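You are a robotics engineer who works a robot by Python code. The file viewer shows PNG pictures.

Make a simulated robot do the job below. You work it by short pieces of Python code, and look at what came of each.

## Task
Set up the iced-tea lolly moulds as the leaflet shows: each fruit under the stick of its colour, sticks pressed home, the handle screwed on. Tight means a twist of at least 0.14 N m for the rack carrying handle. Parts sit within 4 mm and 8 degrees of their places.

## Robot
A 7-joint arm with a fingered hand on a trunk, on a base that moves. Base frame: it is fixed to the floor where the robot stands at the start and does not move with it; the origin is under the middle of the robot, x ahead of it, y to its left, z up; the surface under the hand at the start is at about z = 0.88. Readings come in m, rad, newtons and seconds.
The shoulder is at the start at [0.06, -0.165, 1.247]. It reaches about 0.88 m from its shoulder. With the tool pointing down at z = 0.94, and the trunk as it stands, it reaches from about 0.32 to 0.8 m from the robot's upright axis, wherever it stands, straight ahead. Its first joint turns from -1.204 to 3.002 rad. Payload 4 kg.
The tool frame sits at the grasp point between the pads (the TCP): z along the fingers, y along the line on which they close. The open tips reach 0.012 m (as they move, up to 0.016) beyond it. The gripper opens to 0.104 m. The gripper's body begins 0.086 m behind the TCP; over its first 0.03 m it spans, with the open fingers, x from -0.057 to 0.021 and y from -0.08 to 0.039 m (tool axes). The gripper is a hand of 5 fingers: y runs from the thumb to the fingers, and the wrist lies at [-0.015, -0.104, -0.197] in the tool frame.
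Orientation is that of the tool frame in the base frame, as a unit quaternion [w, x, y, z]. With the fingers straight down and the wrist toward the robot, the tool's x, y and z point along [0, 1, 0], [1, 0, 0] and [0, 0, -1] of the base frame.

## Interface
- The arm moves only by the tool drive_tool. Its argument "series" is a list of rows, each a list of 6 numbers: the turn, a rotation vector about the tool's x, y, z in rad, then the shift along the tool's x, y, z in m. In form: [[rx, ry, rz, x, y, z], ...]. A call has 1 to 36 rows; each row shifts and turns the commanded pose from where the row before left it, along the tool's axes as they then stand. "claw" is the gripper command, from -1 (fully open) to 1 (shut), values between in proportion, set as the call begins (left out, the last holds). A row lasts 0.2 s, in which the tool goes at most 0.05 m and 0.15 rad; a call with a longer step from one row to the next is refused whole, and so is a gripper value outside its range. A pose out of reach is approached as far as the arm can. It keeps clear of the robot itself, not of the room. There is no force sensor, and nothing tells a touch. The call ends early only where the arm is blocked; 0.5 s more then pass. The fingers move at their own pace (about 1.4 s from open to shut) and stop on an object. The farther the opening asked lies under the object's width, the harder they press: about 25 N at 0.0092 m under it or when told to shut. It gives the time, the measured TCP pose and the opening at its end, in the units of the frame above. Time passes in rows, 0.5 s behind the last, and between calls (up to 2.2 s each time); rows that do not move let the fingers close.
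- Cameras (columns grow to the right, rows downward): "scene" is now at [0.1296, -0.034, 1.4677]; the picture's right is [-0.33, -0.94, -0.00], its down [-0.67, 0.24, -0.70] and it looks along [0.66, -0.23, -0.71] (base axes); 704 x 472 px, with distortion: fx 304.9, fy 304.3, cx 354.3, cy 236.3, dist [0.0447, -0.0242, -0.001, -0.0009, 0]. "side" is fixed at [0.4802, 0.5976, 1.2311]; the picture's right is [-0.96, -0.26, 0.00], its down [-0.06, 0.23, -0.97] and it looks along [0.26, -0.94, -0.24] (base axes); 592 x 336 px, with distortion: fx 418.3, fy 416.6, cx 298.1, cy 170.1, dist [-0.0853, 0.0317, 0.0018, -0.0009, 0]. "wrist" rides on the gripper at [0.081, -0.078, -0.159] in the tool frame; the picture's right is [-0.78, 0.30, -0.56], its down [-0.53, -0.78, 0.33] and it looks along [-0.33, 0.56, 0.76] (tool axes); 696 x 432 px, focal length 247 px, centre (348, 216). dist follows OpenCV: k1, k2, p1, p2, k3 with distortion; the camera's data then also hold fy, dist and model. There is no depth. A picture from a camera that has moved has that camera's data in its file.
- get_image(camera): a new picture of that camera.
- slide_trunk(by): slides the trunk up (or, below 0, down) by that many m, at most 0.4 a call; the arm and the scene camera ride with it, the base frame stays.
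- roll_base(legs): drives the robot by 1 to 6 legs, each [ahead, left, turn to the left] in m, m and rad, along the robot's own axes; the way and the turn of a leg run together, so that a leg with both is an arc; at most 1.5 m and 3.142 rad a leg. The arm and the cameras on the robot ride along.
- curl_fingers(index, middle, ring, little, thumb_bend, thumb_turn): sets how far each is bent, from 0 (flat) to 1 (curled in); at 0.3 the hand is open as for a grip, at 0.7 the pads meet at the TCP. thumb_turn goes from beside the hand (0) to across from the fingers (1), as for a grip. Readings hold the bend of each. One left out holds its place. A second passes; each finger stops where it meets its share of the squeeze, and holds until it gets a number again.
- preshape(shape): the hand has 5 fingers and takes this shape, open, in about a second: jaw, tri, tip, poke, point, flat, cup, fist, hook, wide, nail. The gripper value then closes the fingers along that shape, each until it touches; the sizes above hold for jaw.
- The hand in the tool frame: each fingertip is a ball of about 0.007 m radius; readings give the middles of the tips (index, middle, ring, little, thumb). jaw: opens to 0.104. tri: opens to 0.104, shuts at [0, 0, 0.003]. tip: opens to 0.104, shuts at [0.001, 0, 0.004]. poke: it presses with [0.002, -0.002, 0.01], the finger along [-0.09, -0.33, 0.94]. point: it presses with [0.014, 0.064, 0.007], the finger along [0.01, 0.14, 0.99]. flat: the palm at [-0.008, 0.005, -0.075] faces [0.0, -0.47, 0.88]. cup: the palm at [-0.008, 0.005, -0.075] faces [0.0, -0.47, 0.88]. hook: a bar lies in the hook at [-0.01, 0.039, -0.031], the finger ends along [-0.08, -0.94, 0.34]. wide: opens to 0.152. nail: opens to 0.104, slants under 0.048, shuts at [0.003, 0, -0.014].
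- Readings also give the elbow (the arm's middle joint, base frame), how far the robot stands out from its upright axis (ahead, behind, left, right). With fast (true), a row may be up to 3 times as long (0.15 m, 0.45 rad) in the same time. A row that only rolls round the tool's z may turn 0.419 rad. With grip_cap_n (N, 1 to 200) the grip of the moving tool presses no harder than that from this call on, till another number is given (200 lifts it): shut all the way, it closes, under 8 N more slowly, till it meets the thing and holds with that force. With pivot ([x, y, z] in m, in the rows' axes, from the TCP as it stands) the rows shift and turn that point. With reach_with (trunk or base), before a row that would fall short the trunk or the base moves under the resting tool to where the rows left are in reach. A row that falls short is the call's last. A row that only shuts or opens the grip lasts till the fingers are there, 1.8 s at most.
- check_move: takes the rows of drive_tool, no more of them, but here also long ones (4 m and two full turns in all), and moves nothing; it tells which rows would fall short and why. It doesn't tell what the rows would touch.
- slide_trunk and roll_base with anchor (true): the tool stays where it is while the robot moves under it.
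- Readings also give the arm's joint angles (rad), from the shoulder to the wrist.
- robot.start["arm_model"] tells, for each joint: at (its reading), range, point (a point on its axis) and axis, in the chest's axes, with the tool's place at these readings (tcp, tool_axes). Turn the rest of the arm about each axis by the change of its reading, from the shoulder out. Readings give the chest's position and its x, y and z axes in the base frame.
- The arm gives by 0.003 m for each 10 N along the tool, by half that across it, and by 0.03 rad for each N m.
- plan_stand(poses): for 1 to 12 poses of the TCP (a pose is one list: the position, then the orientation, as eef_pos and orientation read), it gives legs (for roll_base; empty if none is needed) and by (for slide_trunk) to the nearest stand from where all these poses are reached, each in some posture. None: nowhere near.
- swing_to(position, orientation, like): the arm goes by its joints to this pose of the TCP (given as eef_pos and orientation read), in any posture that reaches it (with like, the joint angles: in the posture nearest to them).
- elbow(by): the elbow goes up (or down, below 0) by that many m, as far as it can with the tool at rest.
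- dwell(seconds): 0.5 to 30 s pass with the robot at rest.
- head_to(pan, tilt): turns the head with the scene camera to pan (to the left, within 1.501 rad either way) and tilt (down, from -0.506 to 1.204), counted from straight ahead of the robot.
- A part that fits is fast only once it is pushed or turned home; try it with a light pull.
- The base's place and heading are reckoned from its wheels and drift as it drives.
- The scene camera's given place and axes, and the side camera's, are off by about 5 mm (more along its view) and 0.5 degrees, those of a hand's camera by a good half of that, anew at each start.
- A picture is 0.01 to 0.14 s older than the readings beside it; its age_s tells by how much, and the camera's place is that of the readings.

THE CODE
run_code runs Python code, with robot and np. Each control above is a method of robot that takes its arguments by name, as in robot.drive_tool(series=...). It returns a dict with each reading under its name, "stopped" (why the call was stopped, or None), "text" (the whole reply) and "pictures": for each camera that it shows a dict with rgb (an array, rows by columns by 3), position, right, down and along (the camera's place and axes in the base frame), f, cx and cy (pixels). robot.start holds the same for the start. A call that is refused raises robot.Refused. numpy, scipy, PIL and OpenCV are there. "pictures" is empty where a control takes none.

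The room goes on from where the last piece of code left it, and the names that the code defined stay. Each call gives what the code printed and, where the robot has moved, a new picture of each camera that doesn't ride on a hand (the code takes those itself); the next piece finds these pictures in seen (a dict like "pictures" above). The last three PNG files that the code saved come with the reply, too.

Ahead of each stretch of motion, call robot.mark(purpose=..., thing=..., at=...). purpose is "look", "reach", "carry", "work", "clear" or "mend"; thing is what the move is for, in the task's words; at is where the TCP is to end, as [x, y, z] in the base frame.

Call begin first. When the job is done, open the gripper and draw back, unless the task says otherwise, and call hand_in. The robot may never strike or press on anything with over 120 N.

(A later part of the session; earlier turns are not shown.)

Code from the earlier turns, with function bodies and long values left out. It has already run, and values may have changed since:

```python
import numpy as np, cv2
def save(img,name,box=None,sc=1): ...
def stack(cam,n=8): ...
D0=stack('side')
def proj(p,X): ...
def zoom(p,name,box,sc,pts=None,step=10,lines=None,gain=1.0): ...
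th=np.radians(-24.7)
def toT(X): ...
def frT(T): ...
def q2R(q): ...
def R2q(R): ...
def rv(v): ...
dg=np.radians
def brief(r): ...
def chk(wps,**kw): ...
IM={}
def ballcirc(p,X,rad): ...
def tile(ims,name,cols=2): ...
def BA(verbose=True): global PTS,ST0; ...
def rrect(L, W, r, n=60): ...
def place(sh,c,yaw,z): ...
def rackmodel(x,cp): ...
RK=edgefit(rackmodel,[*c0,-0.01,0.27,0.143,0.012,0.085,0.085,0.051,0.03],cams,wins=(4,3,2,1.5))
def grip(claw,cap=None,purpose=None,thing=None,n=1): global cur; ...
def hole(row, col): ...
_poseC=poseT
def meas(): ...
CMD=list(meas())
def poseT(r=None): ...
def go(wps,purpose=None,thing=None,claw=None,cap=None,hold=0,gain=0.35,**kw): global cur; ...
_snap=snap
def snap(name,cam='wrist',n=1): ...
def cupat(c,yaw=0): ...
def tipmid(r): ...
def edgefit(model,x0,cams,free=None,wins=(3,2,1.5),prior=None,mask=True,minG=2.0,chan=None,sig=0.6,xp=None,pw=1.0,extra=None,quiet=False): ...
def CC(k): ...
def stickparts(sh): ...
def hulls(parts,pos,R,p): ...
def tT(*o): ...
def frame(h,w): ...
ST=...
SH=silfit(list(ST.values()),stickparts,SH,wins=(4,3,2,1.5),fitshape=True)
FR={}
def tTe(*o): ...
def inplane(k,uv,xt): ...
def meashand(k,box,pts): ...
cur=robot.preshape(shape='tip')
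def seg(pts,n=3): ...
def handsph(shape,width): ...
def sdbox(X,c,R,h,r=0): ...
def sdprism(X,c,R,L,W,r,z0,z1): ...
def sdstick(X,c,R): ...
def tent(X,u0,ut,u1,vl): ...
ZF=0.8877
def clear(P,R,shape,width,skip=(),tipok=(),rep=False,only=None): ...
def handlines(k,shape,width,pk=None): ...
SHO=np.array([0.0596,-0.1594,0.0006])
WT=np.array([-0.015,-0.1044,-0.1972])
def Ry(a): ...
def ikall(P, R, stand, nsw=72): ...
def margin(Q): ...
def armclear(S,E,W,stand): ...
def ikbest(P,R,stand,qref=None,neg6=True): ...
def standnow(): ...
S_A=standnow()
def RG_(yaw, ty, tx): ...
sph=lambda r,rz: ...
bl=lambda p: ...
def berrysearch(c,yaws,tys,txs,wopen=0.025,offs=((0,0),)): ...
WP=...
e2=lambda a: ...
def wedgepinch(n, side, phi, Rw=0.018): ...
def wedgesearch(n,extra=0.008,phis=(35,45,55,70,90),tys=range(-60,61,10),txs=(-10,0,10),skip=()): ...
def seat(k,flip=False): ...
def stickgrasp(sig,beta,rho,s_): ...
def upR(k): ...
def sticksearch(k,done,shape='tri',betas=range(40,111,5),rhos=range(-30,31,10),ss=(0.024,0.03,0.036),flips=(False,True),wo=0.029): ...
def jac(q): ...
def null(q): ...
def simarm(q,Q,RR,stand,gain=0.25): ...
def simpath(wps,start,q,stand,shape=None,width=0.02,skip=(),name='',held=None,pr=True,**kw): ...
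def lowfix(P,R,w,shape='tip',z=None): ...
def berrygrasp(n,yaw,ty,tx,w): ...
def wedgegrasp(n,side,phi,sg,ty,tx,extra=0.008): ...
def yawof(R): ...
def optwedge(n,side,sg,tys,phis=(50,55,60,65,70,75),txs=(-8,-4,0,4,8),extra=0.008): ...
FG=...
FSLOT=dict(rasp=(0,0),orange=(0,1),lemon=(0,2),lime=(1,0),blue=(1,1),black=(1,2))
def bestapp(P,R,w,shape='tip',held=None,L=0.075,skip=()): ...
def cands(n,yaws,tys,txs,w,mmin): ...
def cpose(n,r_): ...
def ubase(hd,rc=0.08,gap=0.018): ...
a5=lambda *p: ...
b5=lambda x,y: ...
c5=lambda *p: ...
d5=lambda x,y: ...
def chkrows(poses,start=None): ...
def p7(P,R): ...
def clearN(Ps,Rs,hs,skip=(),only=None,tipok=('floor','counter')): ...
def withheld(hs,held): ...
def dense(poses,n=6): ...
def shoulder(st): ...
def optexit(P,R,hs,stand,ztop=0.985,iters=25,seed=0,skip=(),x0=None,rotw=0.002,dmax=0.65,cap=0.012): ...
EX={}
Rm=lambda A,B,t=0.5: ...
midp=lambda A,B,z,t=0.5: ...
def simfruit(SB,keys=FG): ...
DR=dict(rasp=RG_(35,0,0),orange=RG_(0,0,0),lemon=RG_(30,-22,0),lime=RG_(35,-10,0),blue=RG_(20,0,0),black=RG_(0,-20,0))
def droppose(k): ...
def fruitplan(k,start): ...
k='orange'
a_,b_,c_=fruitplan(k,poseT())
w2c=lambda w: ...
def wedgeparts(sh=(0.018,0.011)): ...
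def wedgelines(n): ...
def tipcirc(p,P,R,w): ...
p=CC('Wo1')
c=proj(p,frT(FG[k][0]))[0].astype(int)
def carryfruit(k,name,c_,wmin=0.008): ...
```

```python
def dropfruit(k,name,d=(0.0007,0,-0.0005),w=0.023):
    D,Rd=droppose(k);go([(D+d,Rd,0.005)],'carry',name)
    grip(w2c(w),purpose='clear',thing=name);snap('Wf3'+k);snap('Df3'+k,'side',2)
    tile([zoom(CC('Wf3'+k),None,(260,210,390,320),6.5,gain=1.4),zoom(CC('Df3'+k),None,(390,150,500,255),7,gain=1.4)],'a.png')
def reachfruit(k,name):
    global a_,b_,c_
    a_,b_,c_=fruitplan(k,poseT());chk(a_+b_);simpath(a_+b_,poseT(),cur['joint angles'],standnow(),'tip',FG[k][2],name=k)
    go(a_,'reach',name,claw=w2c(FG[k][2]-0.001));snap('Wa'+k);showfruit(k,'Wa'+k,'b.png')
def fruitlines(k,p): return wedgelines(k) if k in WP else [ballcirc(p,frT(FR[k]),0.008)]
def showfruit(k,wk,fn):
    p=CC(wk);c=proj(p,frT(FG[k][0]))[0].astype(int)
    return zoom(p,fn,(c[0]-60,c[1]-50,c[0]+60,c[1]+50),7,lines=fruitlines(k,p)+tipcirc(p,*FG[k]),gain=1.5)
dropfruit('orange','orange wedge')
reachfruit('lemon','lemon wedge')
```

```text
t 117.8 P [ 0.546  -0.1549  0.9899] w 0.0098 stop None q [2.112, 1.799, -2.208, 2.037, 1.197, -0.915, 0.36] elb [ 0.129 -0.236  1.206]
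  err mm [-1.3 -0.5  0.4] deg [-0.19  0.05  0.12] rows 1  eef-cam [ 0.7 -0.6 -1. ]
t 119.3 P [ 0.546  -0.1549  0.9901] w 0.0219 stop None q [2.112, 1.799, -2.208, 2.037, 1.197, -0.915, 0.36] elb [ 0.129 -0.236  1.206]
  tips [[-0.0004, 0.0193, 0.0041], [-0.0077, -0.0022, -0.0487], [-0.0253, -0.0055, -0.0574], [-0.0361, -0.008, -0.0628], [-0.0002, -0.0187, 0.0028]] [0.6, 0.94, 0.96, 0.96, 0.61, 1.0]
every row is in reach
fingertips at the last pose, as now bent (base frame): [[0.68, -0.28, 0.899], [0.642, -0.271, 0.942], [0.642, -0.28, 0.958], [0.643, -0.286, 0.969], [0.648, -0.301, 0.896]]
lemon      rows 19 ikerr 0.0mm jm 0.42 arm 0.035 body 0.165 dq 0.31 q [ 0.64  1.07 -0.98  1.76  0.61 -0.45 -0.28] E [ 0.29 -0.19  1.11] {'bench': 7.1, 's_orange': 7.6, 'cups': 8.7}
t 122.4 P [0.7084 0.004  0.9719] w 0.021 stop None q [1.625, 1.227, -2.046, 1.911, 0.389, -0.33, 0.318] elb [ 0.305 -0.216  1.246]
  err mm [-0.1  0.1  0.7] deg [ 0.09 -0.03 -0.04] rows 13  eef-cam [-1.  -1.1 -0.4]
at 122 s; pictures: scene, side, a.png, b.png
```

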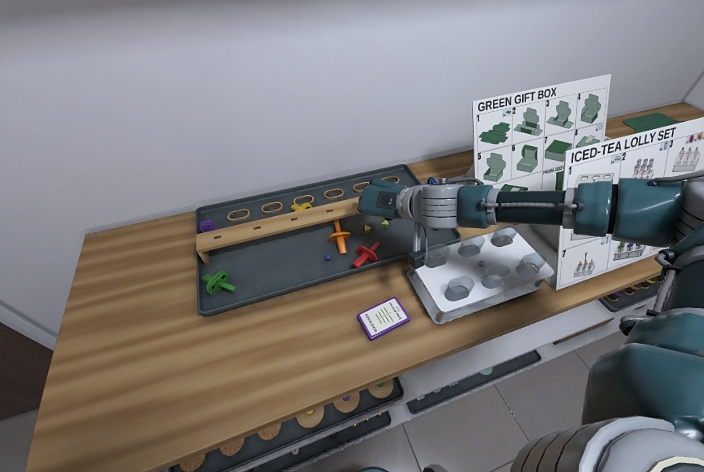

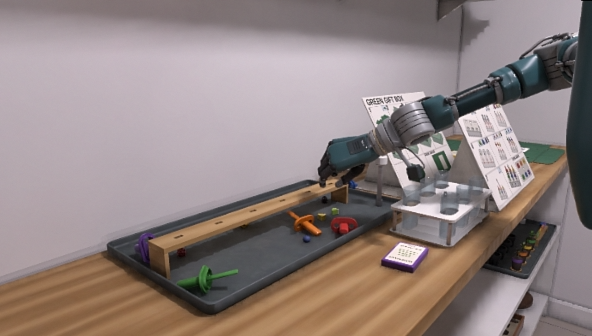

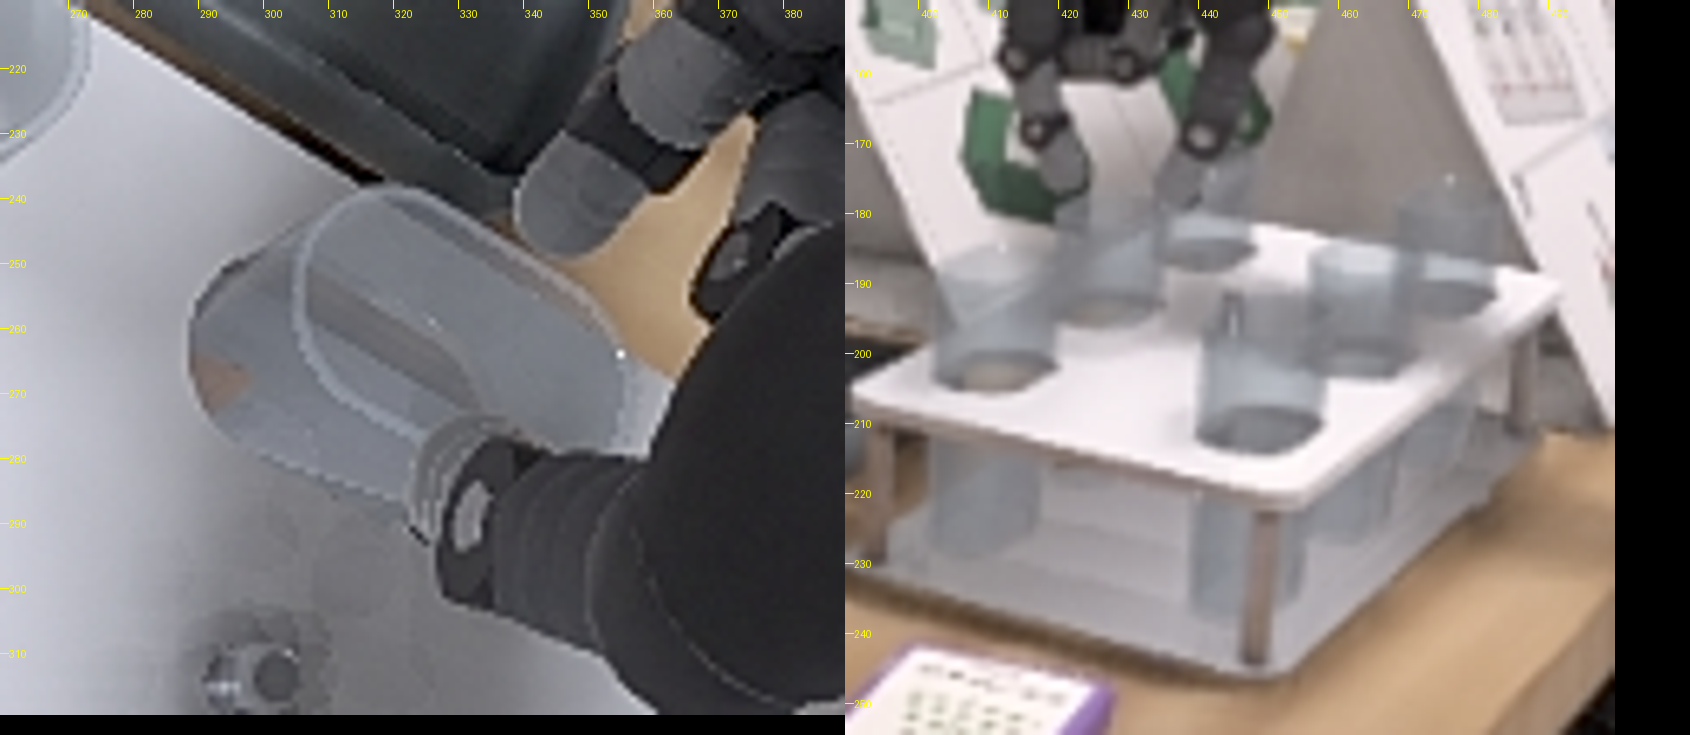

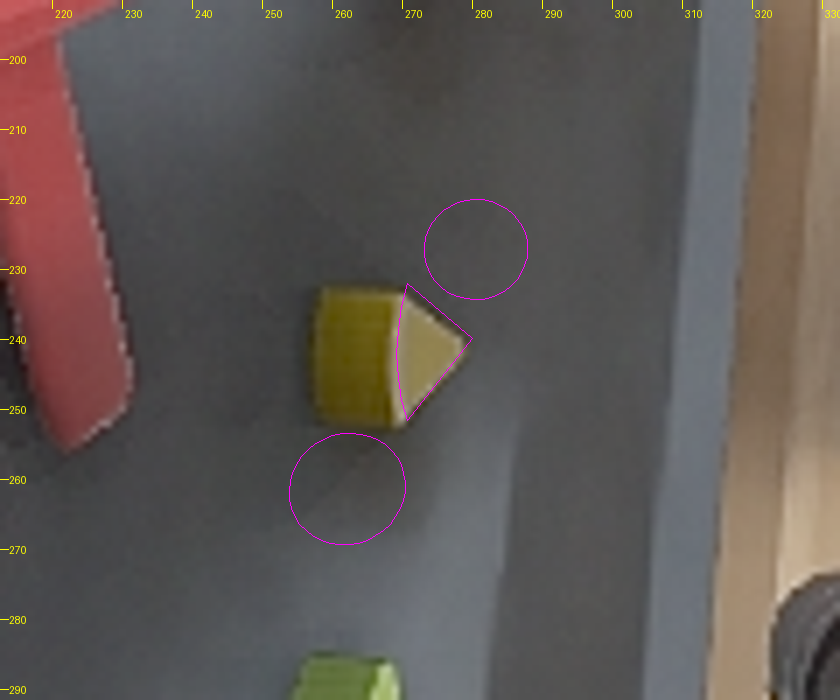

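```python
def pickfruit(k,name,d=(0,0,0),cap=4):
    go([(x[0]+np.array(d),*x[1:]) for x in b_],'reach',name);snap('Wb'+k)
    if cur['stopped']: return
    grip(1,cap,'reach',name);snap('Wg'+k)
    tile([zoom(CC(n+k),None,(290,210,390,310),7,lines=fruitlines(k,CC(n+k)),gain=1.6) for n in('Wb','Wg')],'b.png')
    if cur['width']>0.008: carryfruit(k,name,c_)
simpath(c_,FG['lemon'][:2],cur['joint angles'],standnow(),'tip',0.014)
pickfruit('lemon','lemon wedge',(-0.0008,-0.0005,0.0003))
```

```text
rows 16 ikerr 0.0mm jm 0.54 arm 0.043 body 0.176 dq 0.39 q [ 0.93  1.77 -1.24  1.7   2.02 -0.65 -0.86] E [ 0.14 -0.24  1.28] {'cups': 2.4, 'bench': 8.1, 's_orange': 9.1}
t 124.0 P [0.7209 0.0139 0.9002] w 0.021 stop None q [1.302, 1.124, -1.843, 1.772, 0.131, -0.335, 0.501] elb [ 0.333 -0.198  1.198]
  err mm [-0.6  0.3 -0.7] deg [0.14 0.14 0.28] rows 7  eef-cam [-0.7 -1.1  1.3]
t 125.1 P [0.7208 0.0137 0.9005] w 0.0091 stop None q [1.302, 1.124, -1.843, 1.773, 0.131, -0.335, 0.501] elb [ 0.333 -0.198  1.198]
  tips [[0.0009, 0.0104, 0.0036], [-0.0077, -0.0044, -0.0497], [-0.0251, -0.0067, -0.0589], [-0.0366, -0.0072, -0.0648], [0.0002, -0.0139, 0.0029]] [0.65, 0.95, 0.97, 0.98, 0.65, 1.0]
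t 126.7 P [0.7118 0.0073 0.9464] w 0.007 stop None q [1.463, 1.204, -1.927, 1.869, 0.276, -0.325, 0.391] elb [ 0.314 -0.206  1.225]
  err mm [-0.3 -0.9 -1. ] deg [-0.09 -0.02 -0.03] rows 5  eef-cam [-0.8 -1.6  0.9]
LOST?
at 127 s; pictures: scene, side, b.png, a.png
```

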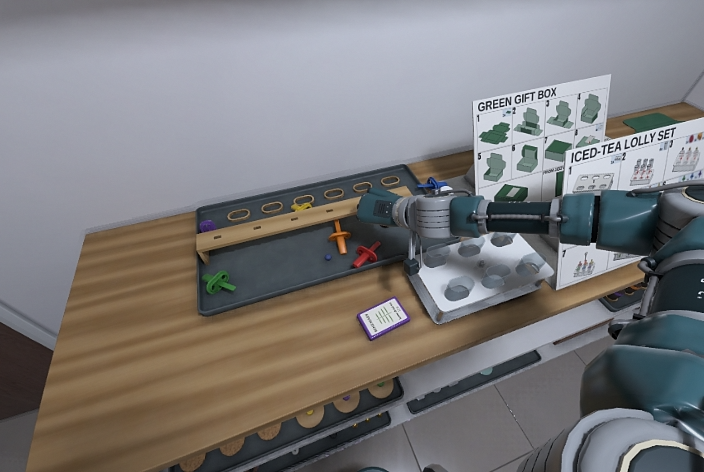

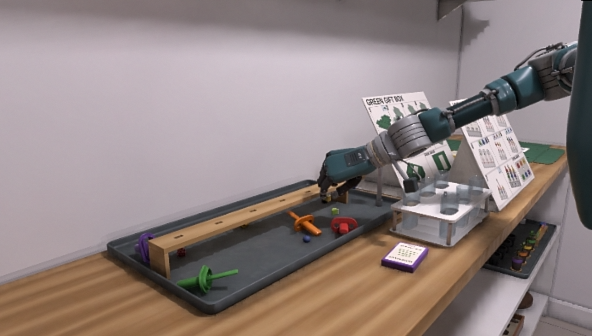

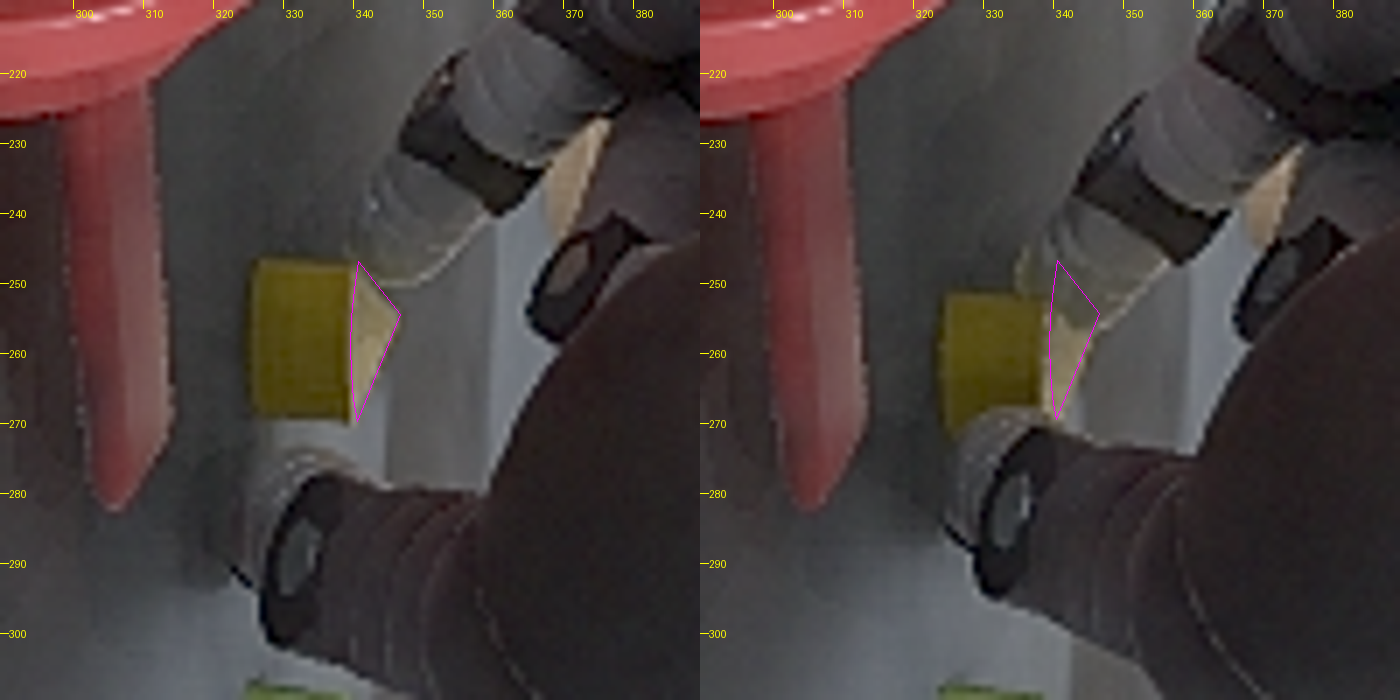

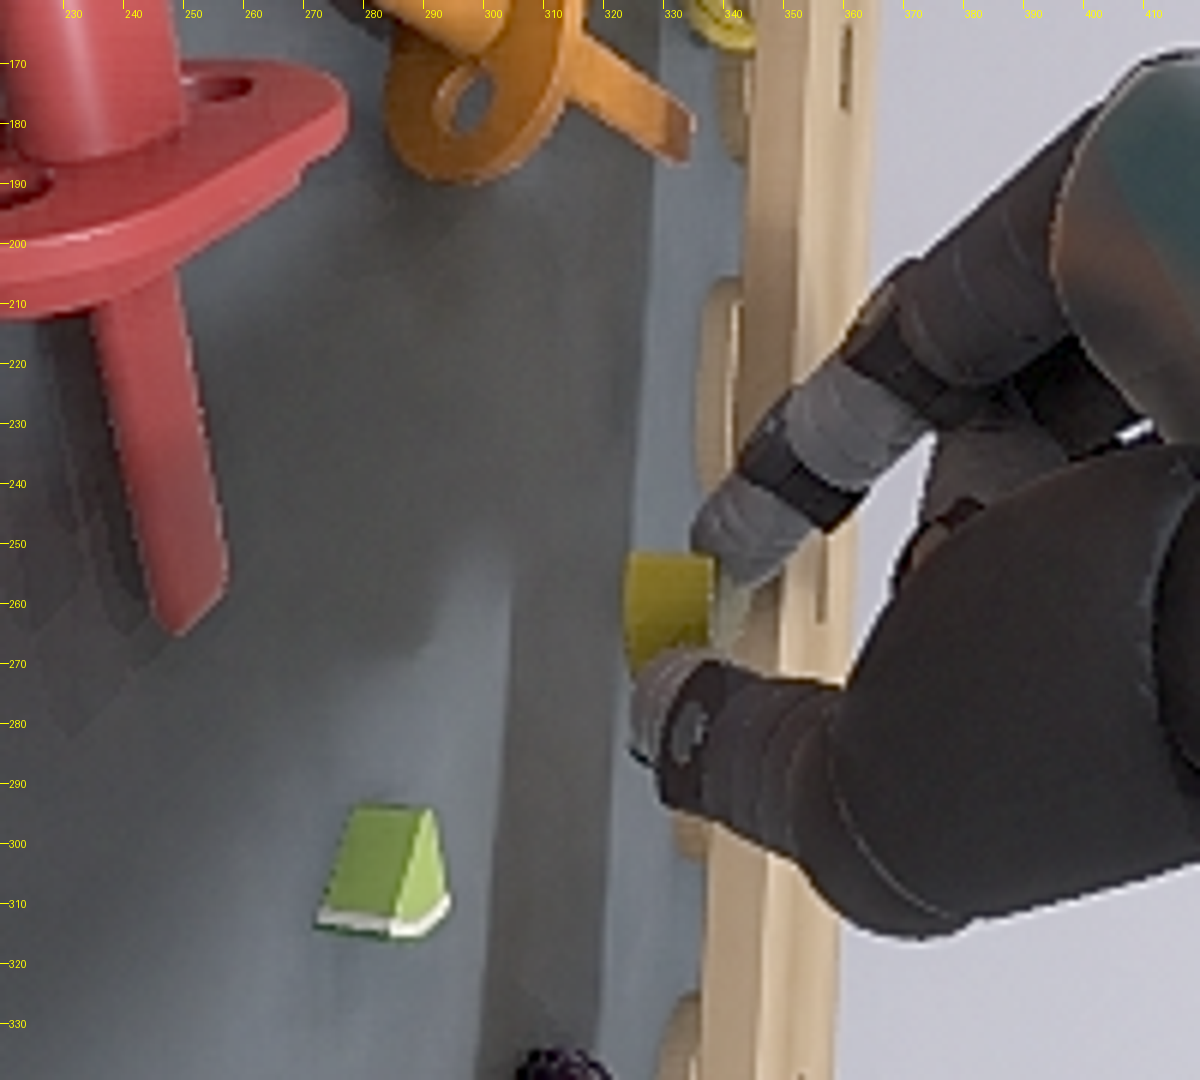

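```python
def carry2(k,name,c):
    D,Rd=c[-1][:2]
    go(c[:-1]+[(D+[0,0,0.004],Rd,0.018)],'carry',name);print(cur['fingertips'])
    snap('Wf2'+k);snap('Df2'+k,'side',2);L=cupat(hole(*FSLOT[k]))[:1]
    tile([zoom(CC('Wf2'+k),None,(290,210,390,310),8,gain=1.4,lines=L),zoom(CC('Df2'+k),None,(390,140,500,240),8,gain=1.4,lines=L)],'a.png')
carry2('lemon','lemon wedge',c_[2:])
```

```text
t 129.5 P [ 0.5458 -0.2387  0.9959] w 0.005 stop None q [2.063, 1.801, -2.107, 1.719, 1.721, -0.915, -0.726] elb [ 0.126 -0.236  1.21 ]
  err mm [-0.8 -0.7  1.3] deg [0.16 0.01 0.07] rows 12  eef-cam [ 0.8 -0.2  0.1]
[[0.0003, 0.011, 0.0052], [-0.009, -0.0036, -0.0546], [-0.0247, -0.0046, -0.0622], [-0.0371, -0.0056, -0.0679], [0.0012, -0.0141, 0.0042]]
at 130 s; pictures: scene, side, a.png
```

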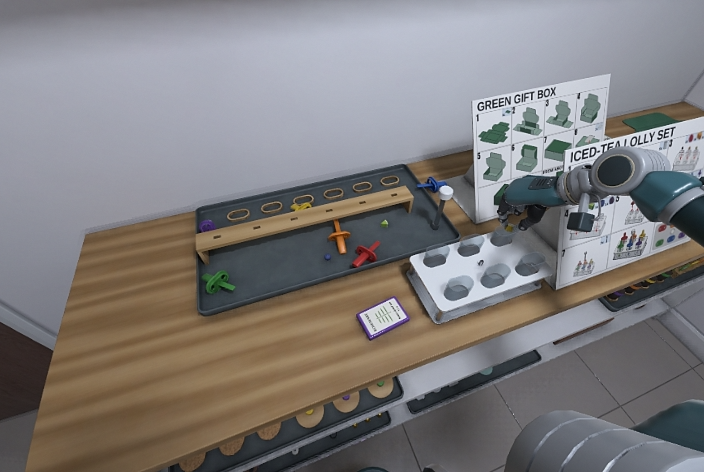

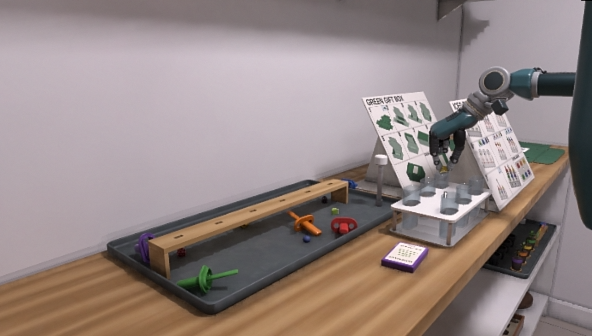

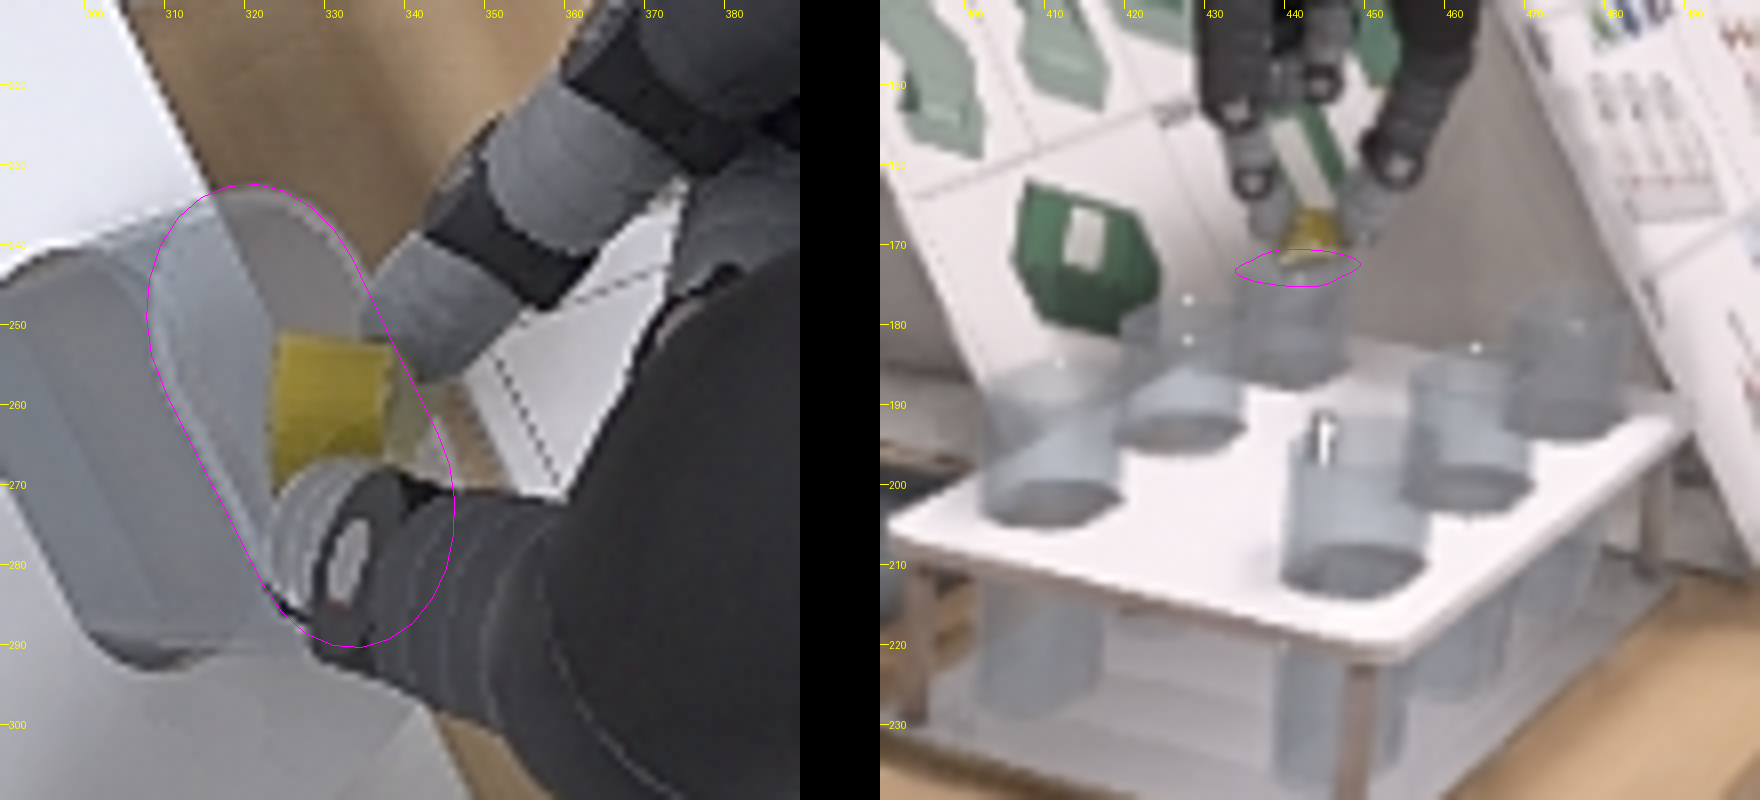

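```python
X=tTe(('Wf2lemon',(333,261)),('Df2lemon',(443.3,168.8)));d=hole(0,2)+[0.001,0,0]-X;print(d)
dropfruit('lemon','lemon wedge',d=(np.clip(d[0],-.004,.004),np.clip(d[1],-.002,.002),-0.0005),w=0.024)
P,R=poseT()
go([(P+[0,0.005,0.04],R,0.03),([0.56,-0.12,1.07],RG_(30,0,0))],'clear','lemon wedge',claw=w2c(0.026))
snap('W12');zoom(CC('W12'),'b.png',(230,200,450,380),5,gain=1.3)
```

```text
[ 0.5427 -0.2369  0.9881] [[0.3, -0.2], [0.1, 0.1]]
[ 0.0045 -0.0011 -0.9881]
t 130.2 P [ 0.5495 -0.2397  0.9899] w 0.0049 stop None q [2.056, 1.784, -2.126, 1.703, 1.73, -0.888, -0.733] elb [ 0.128 -0.236  1.212]
  err mm [-0.2 -0.5 -0.4] deg [0.06 0.04 0.07] rows 2  eef-cam [-0.9 -0.3  0.6]
t 131.7 P [ 0.5497 -0.2395  0.9901] w 0.0255 stop None q [2.056, 1.784, -2.126, 1.705, 1.73, -0.888, -0.733] elb [ 0.13  -0.237  1.211]
  tips [[0.0001, 0.0204, 0.0031], [-0.0091, -0.0041, -0.0489], [-0.0249, -0.007, -0.0562], [-0.0362, -0.0082, -0.0618], [0.0006, -0.0206, 0.003]] [0.6, 0.94, 0.95, 0.96, 0.61, 1.0]
t 133.4 P [ 0.5599 -0.1184  1.071 ] w 0.0273 stop None q [2.033, 1.676, -1.915, 1.923, 1.737, -1.075, -0.304] elb [ 0.163 -0.24   1.229]
  err mm [-0.6  1.7  1.1] deg [-0.29 -0.23 -0.04] rows 6  eef-cam [ 1.  -0.1 -0.1]
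at 133 s; pictures: scene, side, a.png, b.png
```

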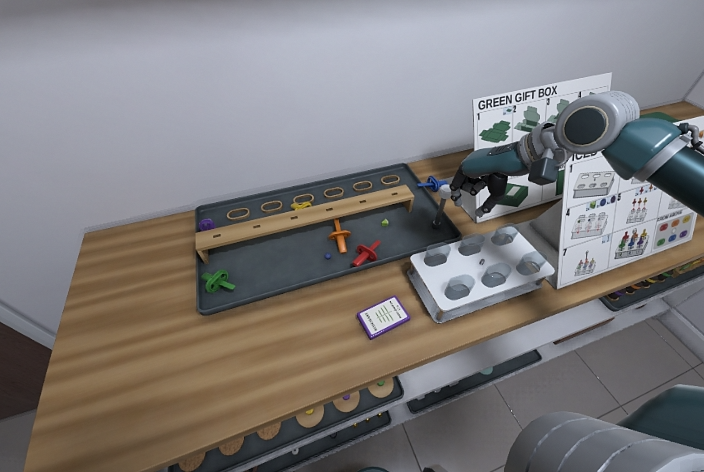

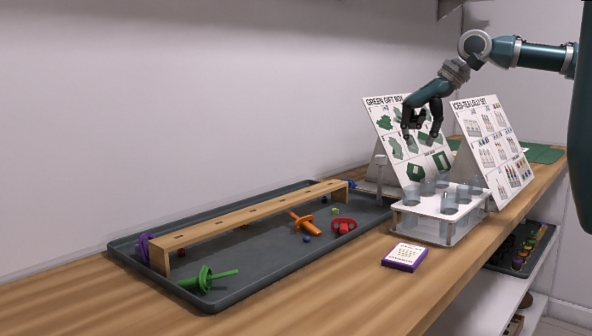

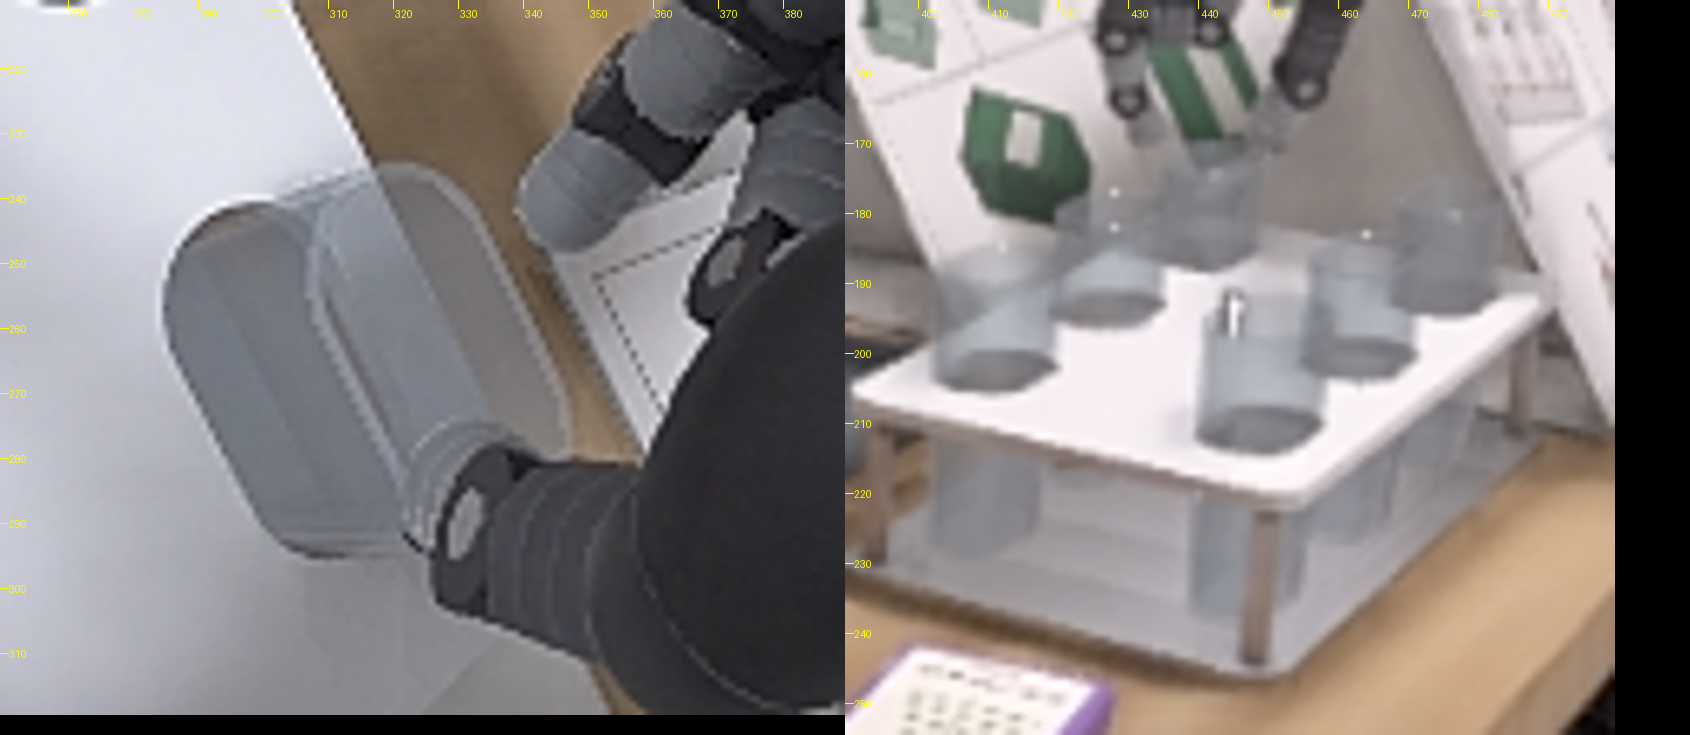

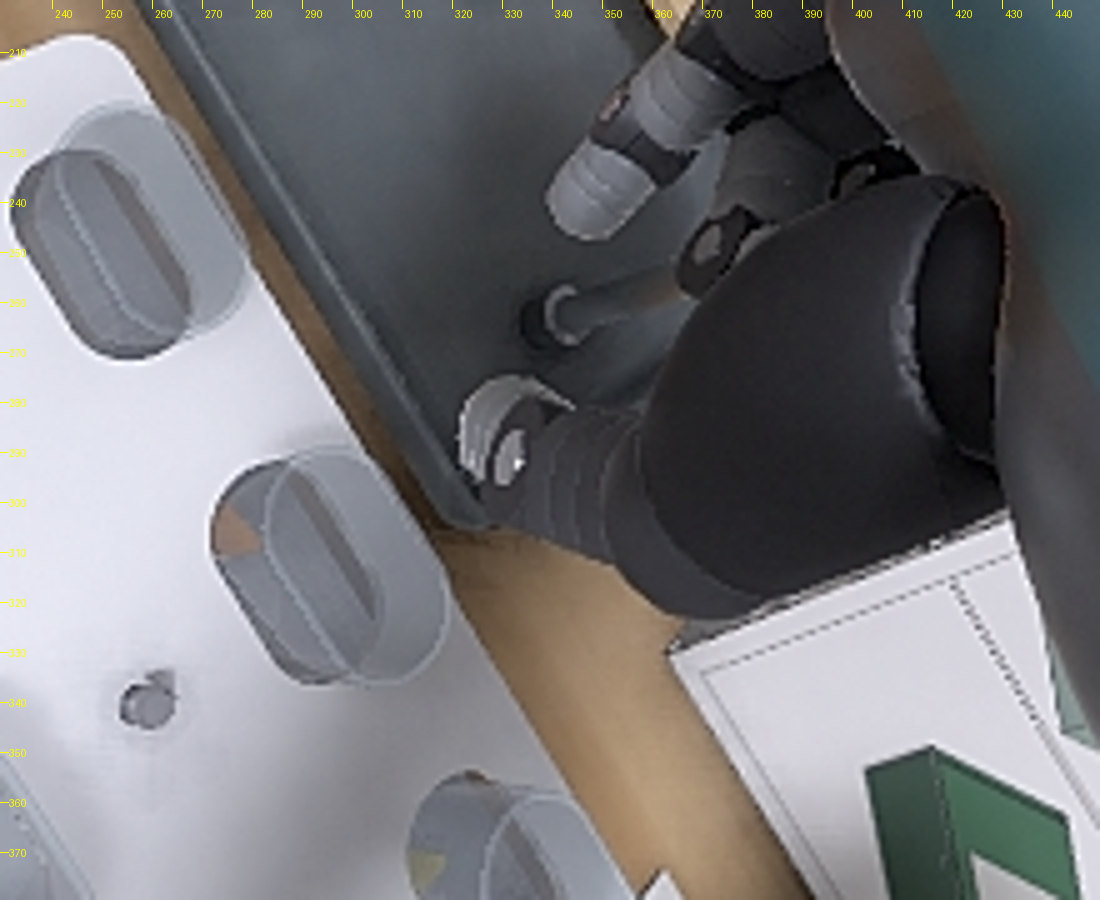

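```python
S_A=standnow()
DR.update(rasp=RG_(35,0,0),black=RG_(0,-10,0))
for h_,vs in((24,0.16),(28,0.15)):
    hd=dg(h_);SB=np.array([0.137,vs-(rv([0,0,hd])@SHO)[1],hd,1.246]);simfruit(SB,['rasp','black'])
    for k in('rasp','black'): print(k,[round(np.linalg.norm(P+R@WT-shoulder(SB)),3) for P,R in [FG[k][:2]]+EX[k]])
```

```text
stand [0.137  0.2814 0.4189 1.246 ] [0.6972 0.1132 1.0725]
rasp       rows 17 ikerr 0.0mm jm 0.43 arm 0.065 body 0.136 dq 0.24 q [ 0.99  0.53 -0.58  0.65  1.62 -1.46 -1.08] E [0.56 0.12 1.1 ] {'s_purple': 5.3, 'bench': 6.6, 'floor': 13.5}
  drop     rows 23 ikerr 0.0mm jm 0.22 arm 0.065 body 0.136 dq 0.29 q [ 1.3   2.32 -1.7   2.06  2.05 -0.66 -0.75] E [ 0.17 -0.16  1.3 ] {'cups': 2.5, 's_purple': 6.8, 'bench': 7.5}
black      rows 32 ikerr 0.0mm jm 0.11 arm 0.053 body 0.135 dq 0.18 q [ 0.98  0.7  -0.82  0.51  0.08 -1.77  0.81] E [0.55 0.06 1.11] {'floor': 6.2, 'bench': 6.9, 'cups': 7.4}
  drop     rows 23 ikerr 8.9mm jm 0.02 arm 0.002 body 0.100 dq 0.60 q [ 1.91  0.82  1.69  1.98 -1.1  -1.55 -2.54] E [0.55 0.   1.32] {'cups': 2.4, 'floor': 6.4, 'bench': 7.2}
rasp [np.float64(0.638), np.float64(0.651), np.float64(0.638), np.float64(0.627)]
black [np.float64(0.648), np.float64(0.648), np.float64(0.641), np.float64(0.626)]
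stand [0.137  0.2628 0.4887 1.246 ] [0.7075 0.1341 1.0725]
rasp       rows 17 ikerr 0.0mm jm 0.51 arm 0.065 body 0.139 dq 0.24 q [ 0.93  0.61 -0.57  0.72  1.65 -1.43 -1.03] E [0.56 0.1  1.09] {'s_purple': 5.3, 'bench': 6.6, 'floor': 13.5}
  drop     rows 23 ikerr 0.0mm jm 0.13 arm 0.065 body 0.125 dq 0.42 q [ 1.26  2.4  -1.72  2.11  2.06 -0.61 -0.75] E [ 0.18 -0.17  1.32] {'cups': 2.5, 's_purple': 6.8, 'bench': 7.5}
black      rows 32 ikerr 0.0mm jm 0.08 arm 0.056 body 0.124 dq 0.19 q [ 1.06  0.86 -1.28  0.63  0.55 -1.8   0.97] E [0.56 0.03 1.14] {'floor': 6.2, 'bench': 6.9, 'cups': 7.4}
  drop     rows 23 ikerr 73.4mm jm 0.02 arm 0.057 body 0.106 dq 0.70 q [ 0.92  2.55 -1.9   2.02  2.54 -0.12 -1.  ] E [ 0.17 -0.13  1.41] {'cups': 2.4, 'floor': 6.4, 'bench': 7.2}
rasp [np.float64(0.631), np.float64(0.644), np.float64(0.63), np.float64(0.619)]
black [np.float64(0.64), np.float64(0.639), np.float64(0.632), np.float64(0.617)]
at 133 s; pictures: none, as the robot has not moved
```

```python
DRF=[np.eye(3),np.zeros(3)]   # world = R*reported + t
def fixr(r):
    r=dict(r);Rd,td=DRF;r['raw']={k:r[k] for k in('eef_pos','orientation','elbow','chest position','robot x, y, heading')} if 'raw' not in r else r['raw'];w=r['raw']
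    for k in('eef_pos','elbow','chest position'): r[k]=(Rd@w[k]+td).tolist()
    r['orientation']=R2q(Rd@q2R(w['orientation']));b=w['robot x, y, heading'];r['robot x, y, heading']=[*(Rd@[b[0],b[1],0]+td)[:2],b[2]+np.arctan2(Rd[1,0],Rd[0,0])];return r
def fixp(p,cam):
    if cam=='side': return p
    p=dict(p);Rd,td=DRF;p['position']=Rd@p['position']+td
    for k in('right','down','along'): p[k]=Rd@p[k]
    return p
_rob=robot
class RW:
    def __getattr__(self,n):
        f=getattr(_rob,n)
        if not callable(f): return f
        def g(*a,**k):
            r=f(*a,**k)
            if isinstance(r,dict):
                if 'eef_pos' in r and 'elbow' in r: r=fixr(r)
                if n=='get_image':
                    r=dict(r);r['pictures']={c:(fixp(p,c) if c!='side' else {**p,**{q:D0[q] for q in('position','right','down','along')}}) for c,p in r['pictures'].items()}
            return r
        return g
rb=RW()
import types
for fn in(stack,_snap,_poseC,go,grip,chk,chkrows):
    pass
SLOTS=np.array([PTS['slot%d'%i] for i in range(1,7)])
def landmodel(x,cp,rack=True):
    Ps=[];Ns=[];us=[];po=[]
    for c in SLOTS:
        P,N=place(rrect(0.0165,0.0088,0.0003,16),c,-0.0105,c[2]);keep=np.abs(N[:,:2]).max(1)>0.999;P,N=P[keep],N[keep];Ps.append(P);Ns.append(N);us.append(np.ones(len(P),bool));po.append(np.ones(len(P)))
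    if rack:
        P,N,u_,p_=rackmodel(RK,cp);Ps.append(P[:120]);Ns.append(N[:120]);us.append(u_[:120]);po.append(p_[:120])
    P=np.vstack(Ps);N=np.vstack(Ns);Q=rv([0,0,x[2]]);c0=np.array([0.68,0,0])
    return (P-c0)@Q.T+c0+[x[0],x[1],x[3]],N@Q.T,np.concatenate(us),np.concatenate(po)
def landlines(x=np.zeros(4)):
    Q=rv([0,0,x[2]]);c0=np.array([0.68,0,0]);T=lambda P:frT((P-c0)@Q.T+c0+[x[0],x[1],x[3]])
    return [T(np.r_[q,q[:1]]) for q in [place(rrect(0.0165,0.0088,0.0003,16),c,-0.0105,c[2])[0] for c in SLOTS]+[rackmodel(RK,np.zeros(3))[0][:120]]]
def applydrift(x,keys):
    global cur
    Q=rv([0,0,-x[2]]);c0=frT([0.68,0,0]);t=c0-Q@(c0+frT([x[0],x[1],0]))
    DRF[0]=Q@DRF[0];DRF[1]=Q@DRF[1]+t;cur=fixr(cur);CMD[0]=toT(Q@frT(CMD[0])+t);CMD[1]=Q@CMD[1]
    for k in keys:
        p=IM[k]
        if p['cam']!='side':
            p['position']=Q@p['position']+t
            for a in('right','down','along'): p[a]=Q@p[a]
        p['pose']=(toT(Q@frT(p['pose'][0])+t),Q@p['pose'][1])
def rollto(u,v,hdg,purpose,thing):
    global cur
    b=cur['robot x, y, heading'];dh=th+hdg-b[2];D=rv([0,0,-b[2]])[:2,:2]@(frT([u,v,0])[:2]-b[:2]);leg=(rv([0,0,-dh/2])[:2,:2]@D)/np.sinc(dh/2/np.pi)
    Pn=frT([u,v,0])+rv([0,0,dh])@(frT(CMD[0])-[b[0],b[1],0]);robot.mark(purpose=purpose,thing=thing,at=Pn.tolist())
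    cur=robot.roll_base(legs=[[float(leg[0]),float(leg[1]),float(dh)]]);brief(cur);print('base',toT(np.array(cur['robot x, y, heading'])*[1,1,0]),np.degrees(cur['robot x, y, heading'][2]-th))
robot=rb
hd=dg(25);rollto(0.137,0.155-(rv([0,0,hd])@SHO)[1]+0.005,hd,'reach','raspberry')
```

```text
t 135.2 P [0.7021 0.115  1.0715] w 0.0273 stop None q [2.033, 1.674, -1.915, 1.916, 1.747, -1.079, -0.305] elb [ 0.394 -0.157  1.23 ]
base [0.1345 0.2799 0.    ] 24.814591559026166
at 135 s; pictures: scene, side
```

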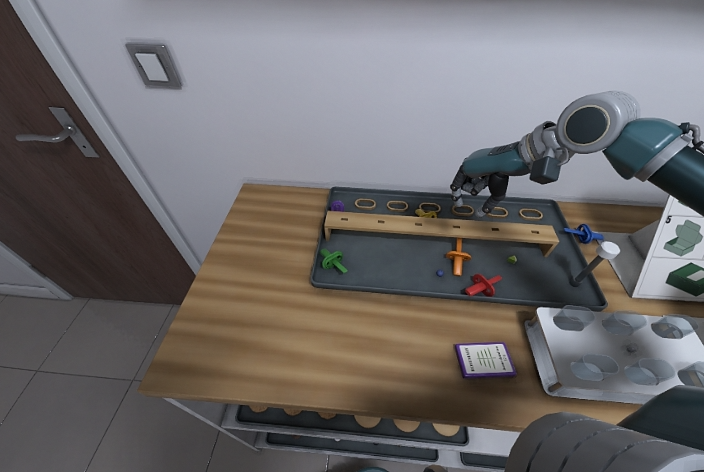

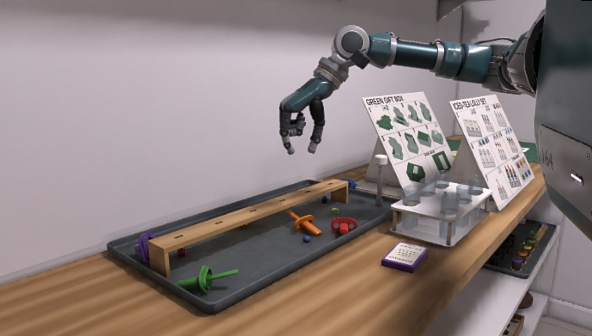

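```python
CMD[0],CMD[1]=meas()
snap('W13');snap('S13','scene',3);snap('D13','side',2)
redch=lambda a:a[...,0]
for ks in(['W13'],['S13'],['W13','S13']):
    x=edgefit(landmodel,np.zeros(4),[CC(k) for k in ks],free=[0,1,2],wins=(4,2.5,1.5),chan=redch,prior=np.array([.01,.01,.02,.002]));print(ks,x*1000)
zoom(CC('W13'),'a.png',(0,0,400,432),2.5,lines=landlines(x));zoom(CC('S13'),'b.png',(300,180,704,410),3.5,lines=landlines(x))
```

```text
n [49] med 0.26
['W13'] [ 0.7731 -1.269   2.3859  0.    ]
n [110] med 0.11
['S13'] [-0.2495 -1.4188 -4.2822  0.    ]
n [50, 110] med 0.19
['W13', 'S13'] [-0.2871 -1.3504 -3.2906  0.    ]
at 135 s; pictures: a.png, b.png
```

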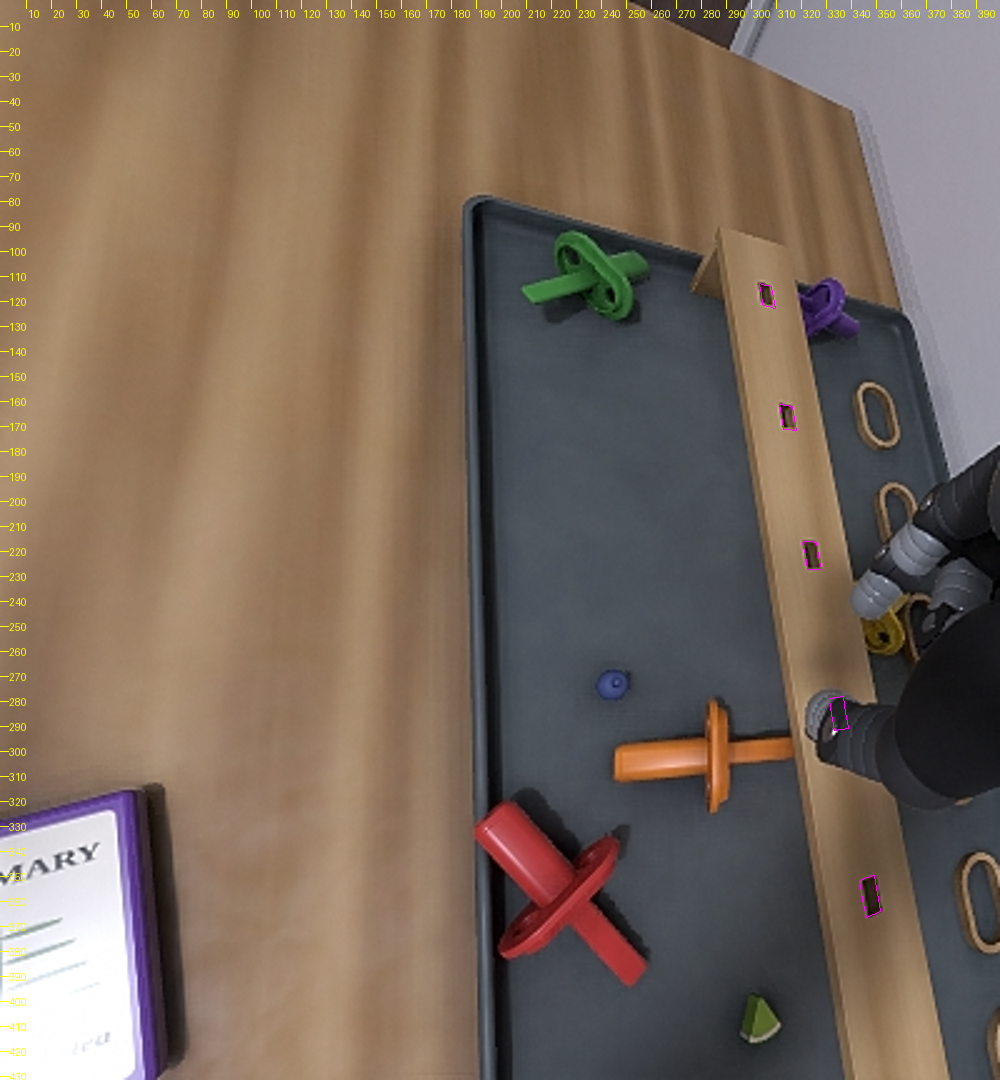

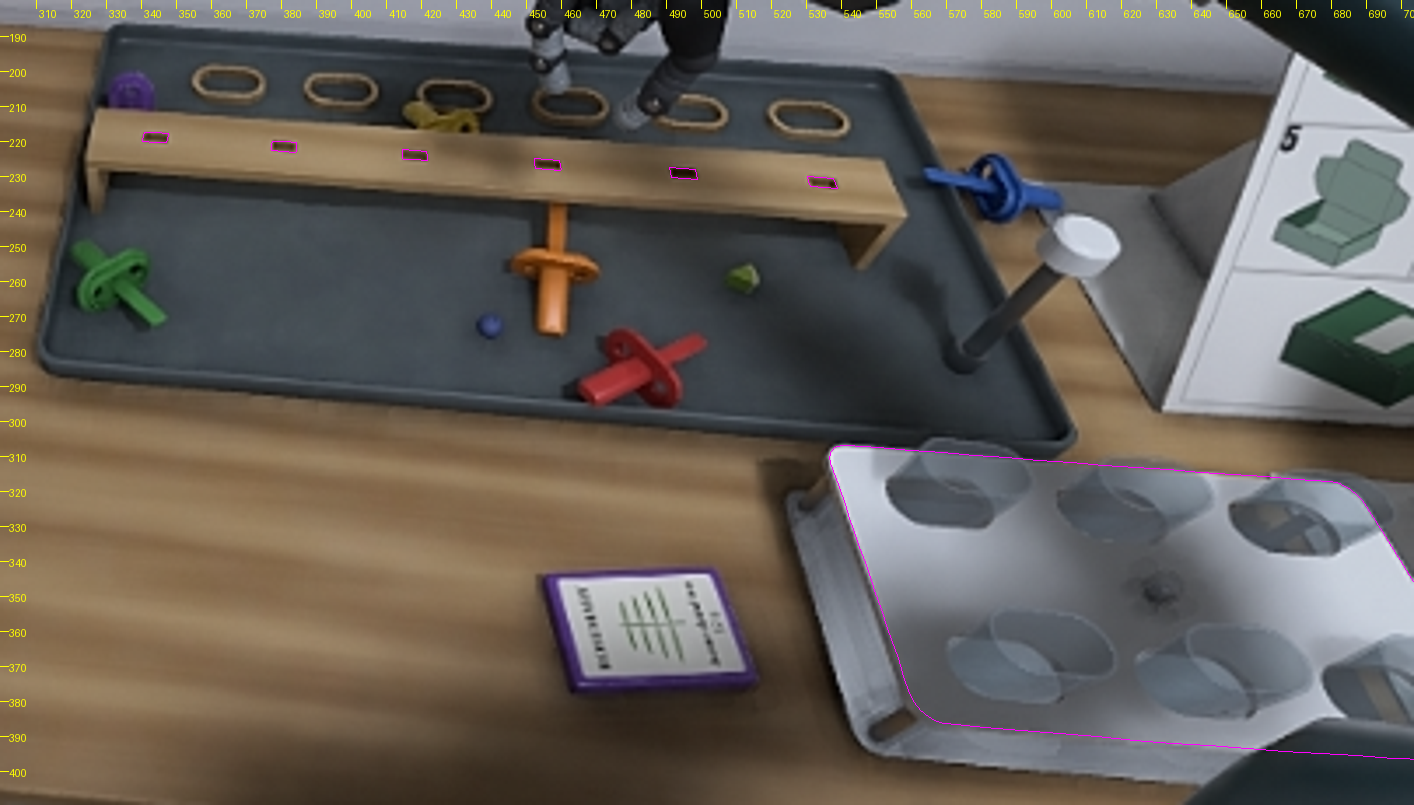

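```python
applydrift([0.0002,-0.0013,-0.001],['W13','S13','D13'])
k='rasp';SBn=standnow();print(SBn,[round(np.linalg.norm(P+R@WT-shoulder(SBn)),3) for P,R in [FG[k][:2]]+EX[k]])
e=EX[k];P,R,w=FG[k];H,Rh=e[2]
e[0]=(e[0][0],Rm(R,e[0][1],0.6))
a_=[(midp(poseT()[0],H,1.045),Rm(poseT()[1],Rh)),(H+[-0.004,-0.005,0.02],Rh),(H,Rh,0.03)];_,b_,c_=fruitplan(k,poseT())
chk(a_+b_);simpath(a_+b_,poseT(),cur['joint angles'],SBn,'tip',w,name=k)
go(a_,'reach','raspberry');snap('Warasp');snap('Darasp','side',2)
showfruit(k,'Warasp','b.png');p=CC('Warasp');zoom(p,'a.png',(100,100,450,432),3,lines=landlines()+bl(0)[:1]+hulls(stickparts(SH),*ST['purple'][:2],p),gain=1.3)
```

```text
[0.138  0.2751 0.4341 1.2445] [np.float64(0.636), np.float64(0.648), np.float64(0.635), np.float64(0.624)]
every row is in reach
fingertips at the last pose, as now bent (base frame): [[0.889, -0.016, 0.9], [0.892, -0.056, 0.942], [0.905, -0.069, 0.943], [0.915, -0.078, 0.945], [0.865, -0.05, 0.895]]
rasp       rows 16 ikerr 0.0mm jm 0.52 arm 0.068 body 0.137 dq 0.23 q [ 0.98  0.56 -0.61  0.68  1.65 -1.44 -1.05] E [0.56 0.11 1.09] {'s_purple': 5.3, 'bench': 6.6, 'floor': 13.8}
t 137.3 P [0.8237 0.3311 0.9847] w 0.0269 stop None q [1.381, 0.787, -1.529, 0.84, 2.452, -1.218, -1.136] elb [0.581 0.054 1.198]
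  err mm [ 2.3 -1.6 -0.6] deg [-0.13  0.05 -0.12] rows 8  eef-cam [-1.  -0.5  0. ]
at 137 s; pictures: scene, side, b.png, a.png
```

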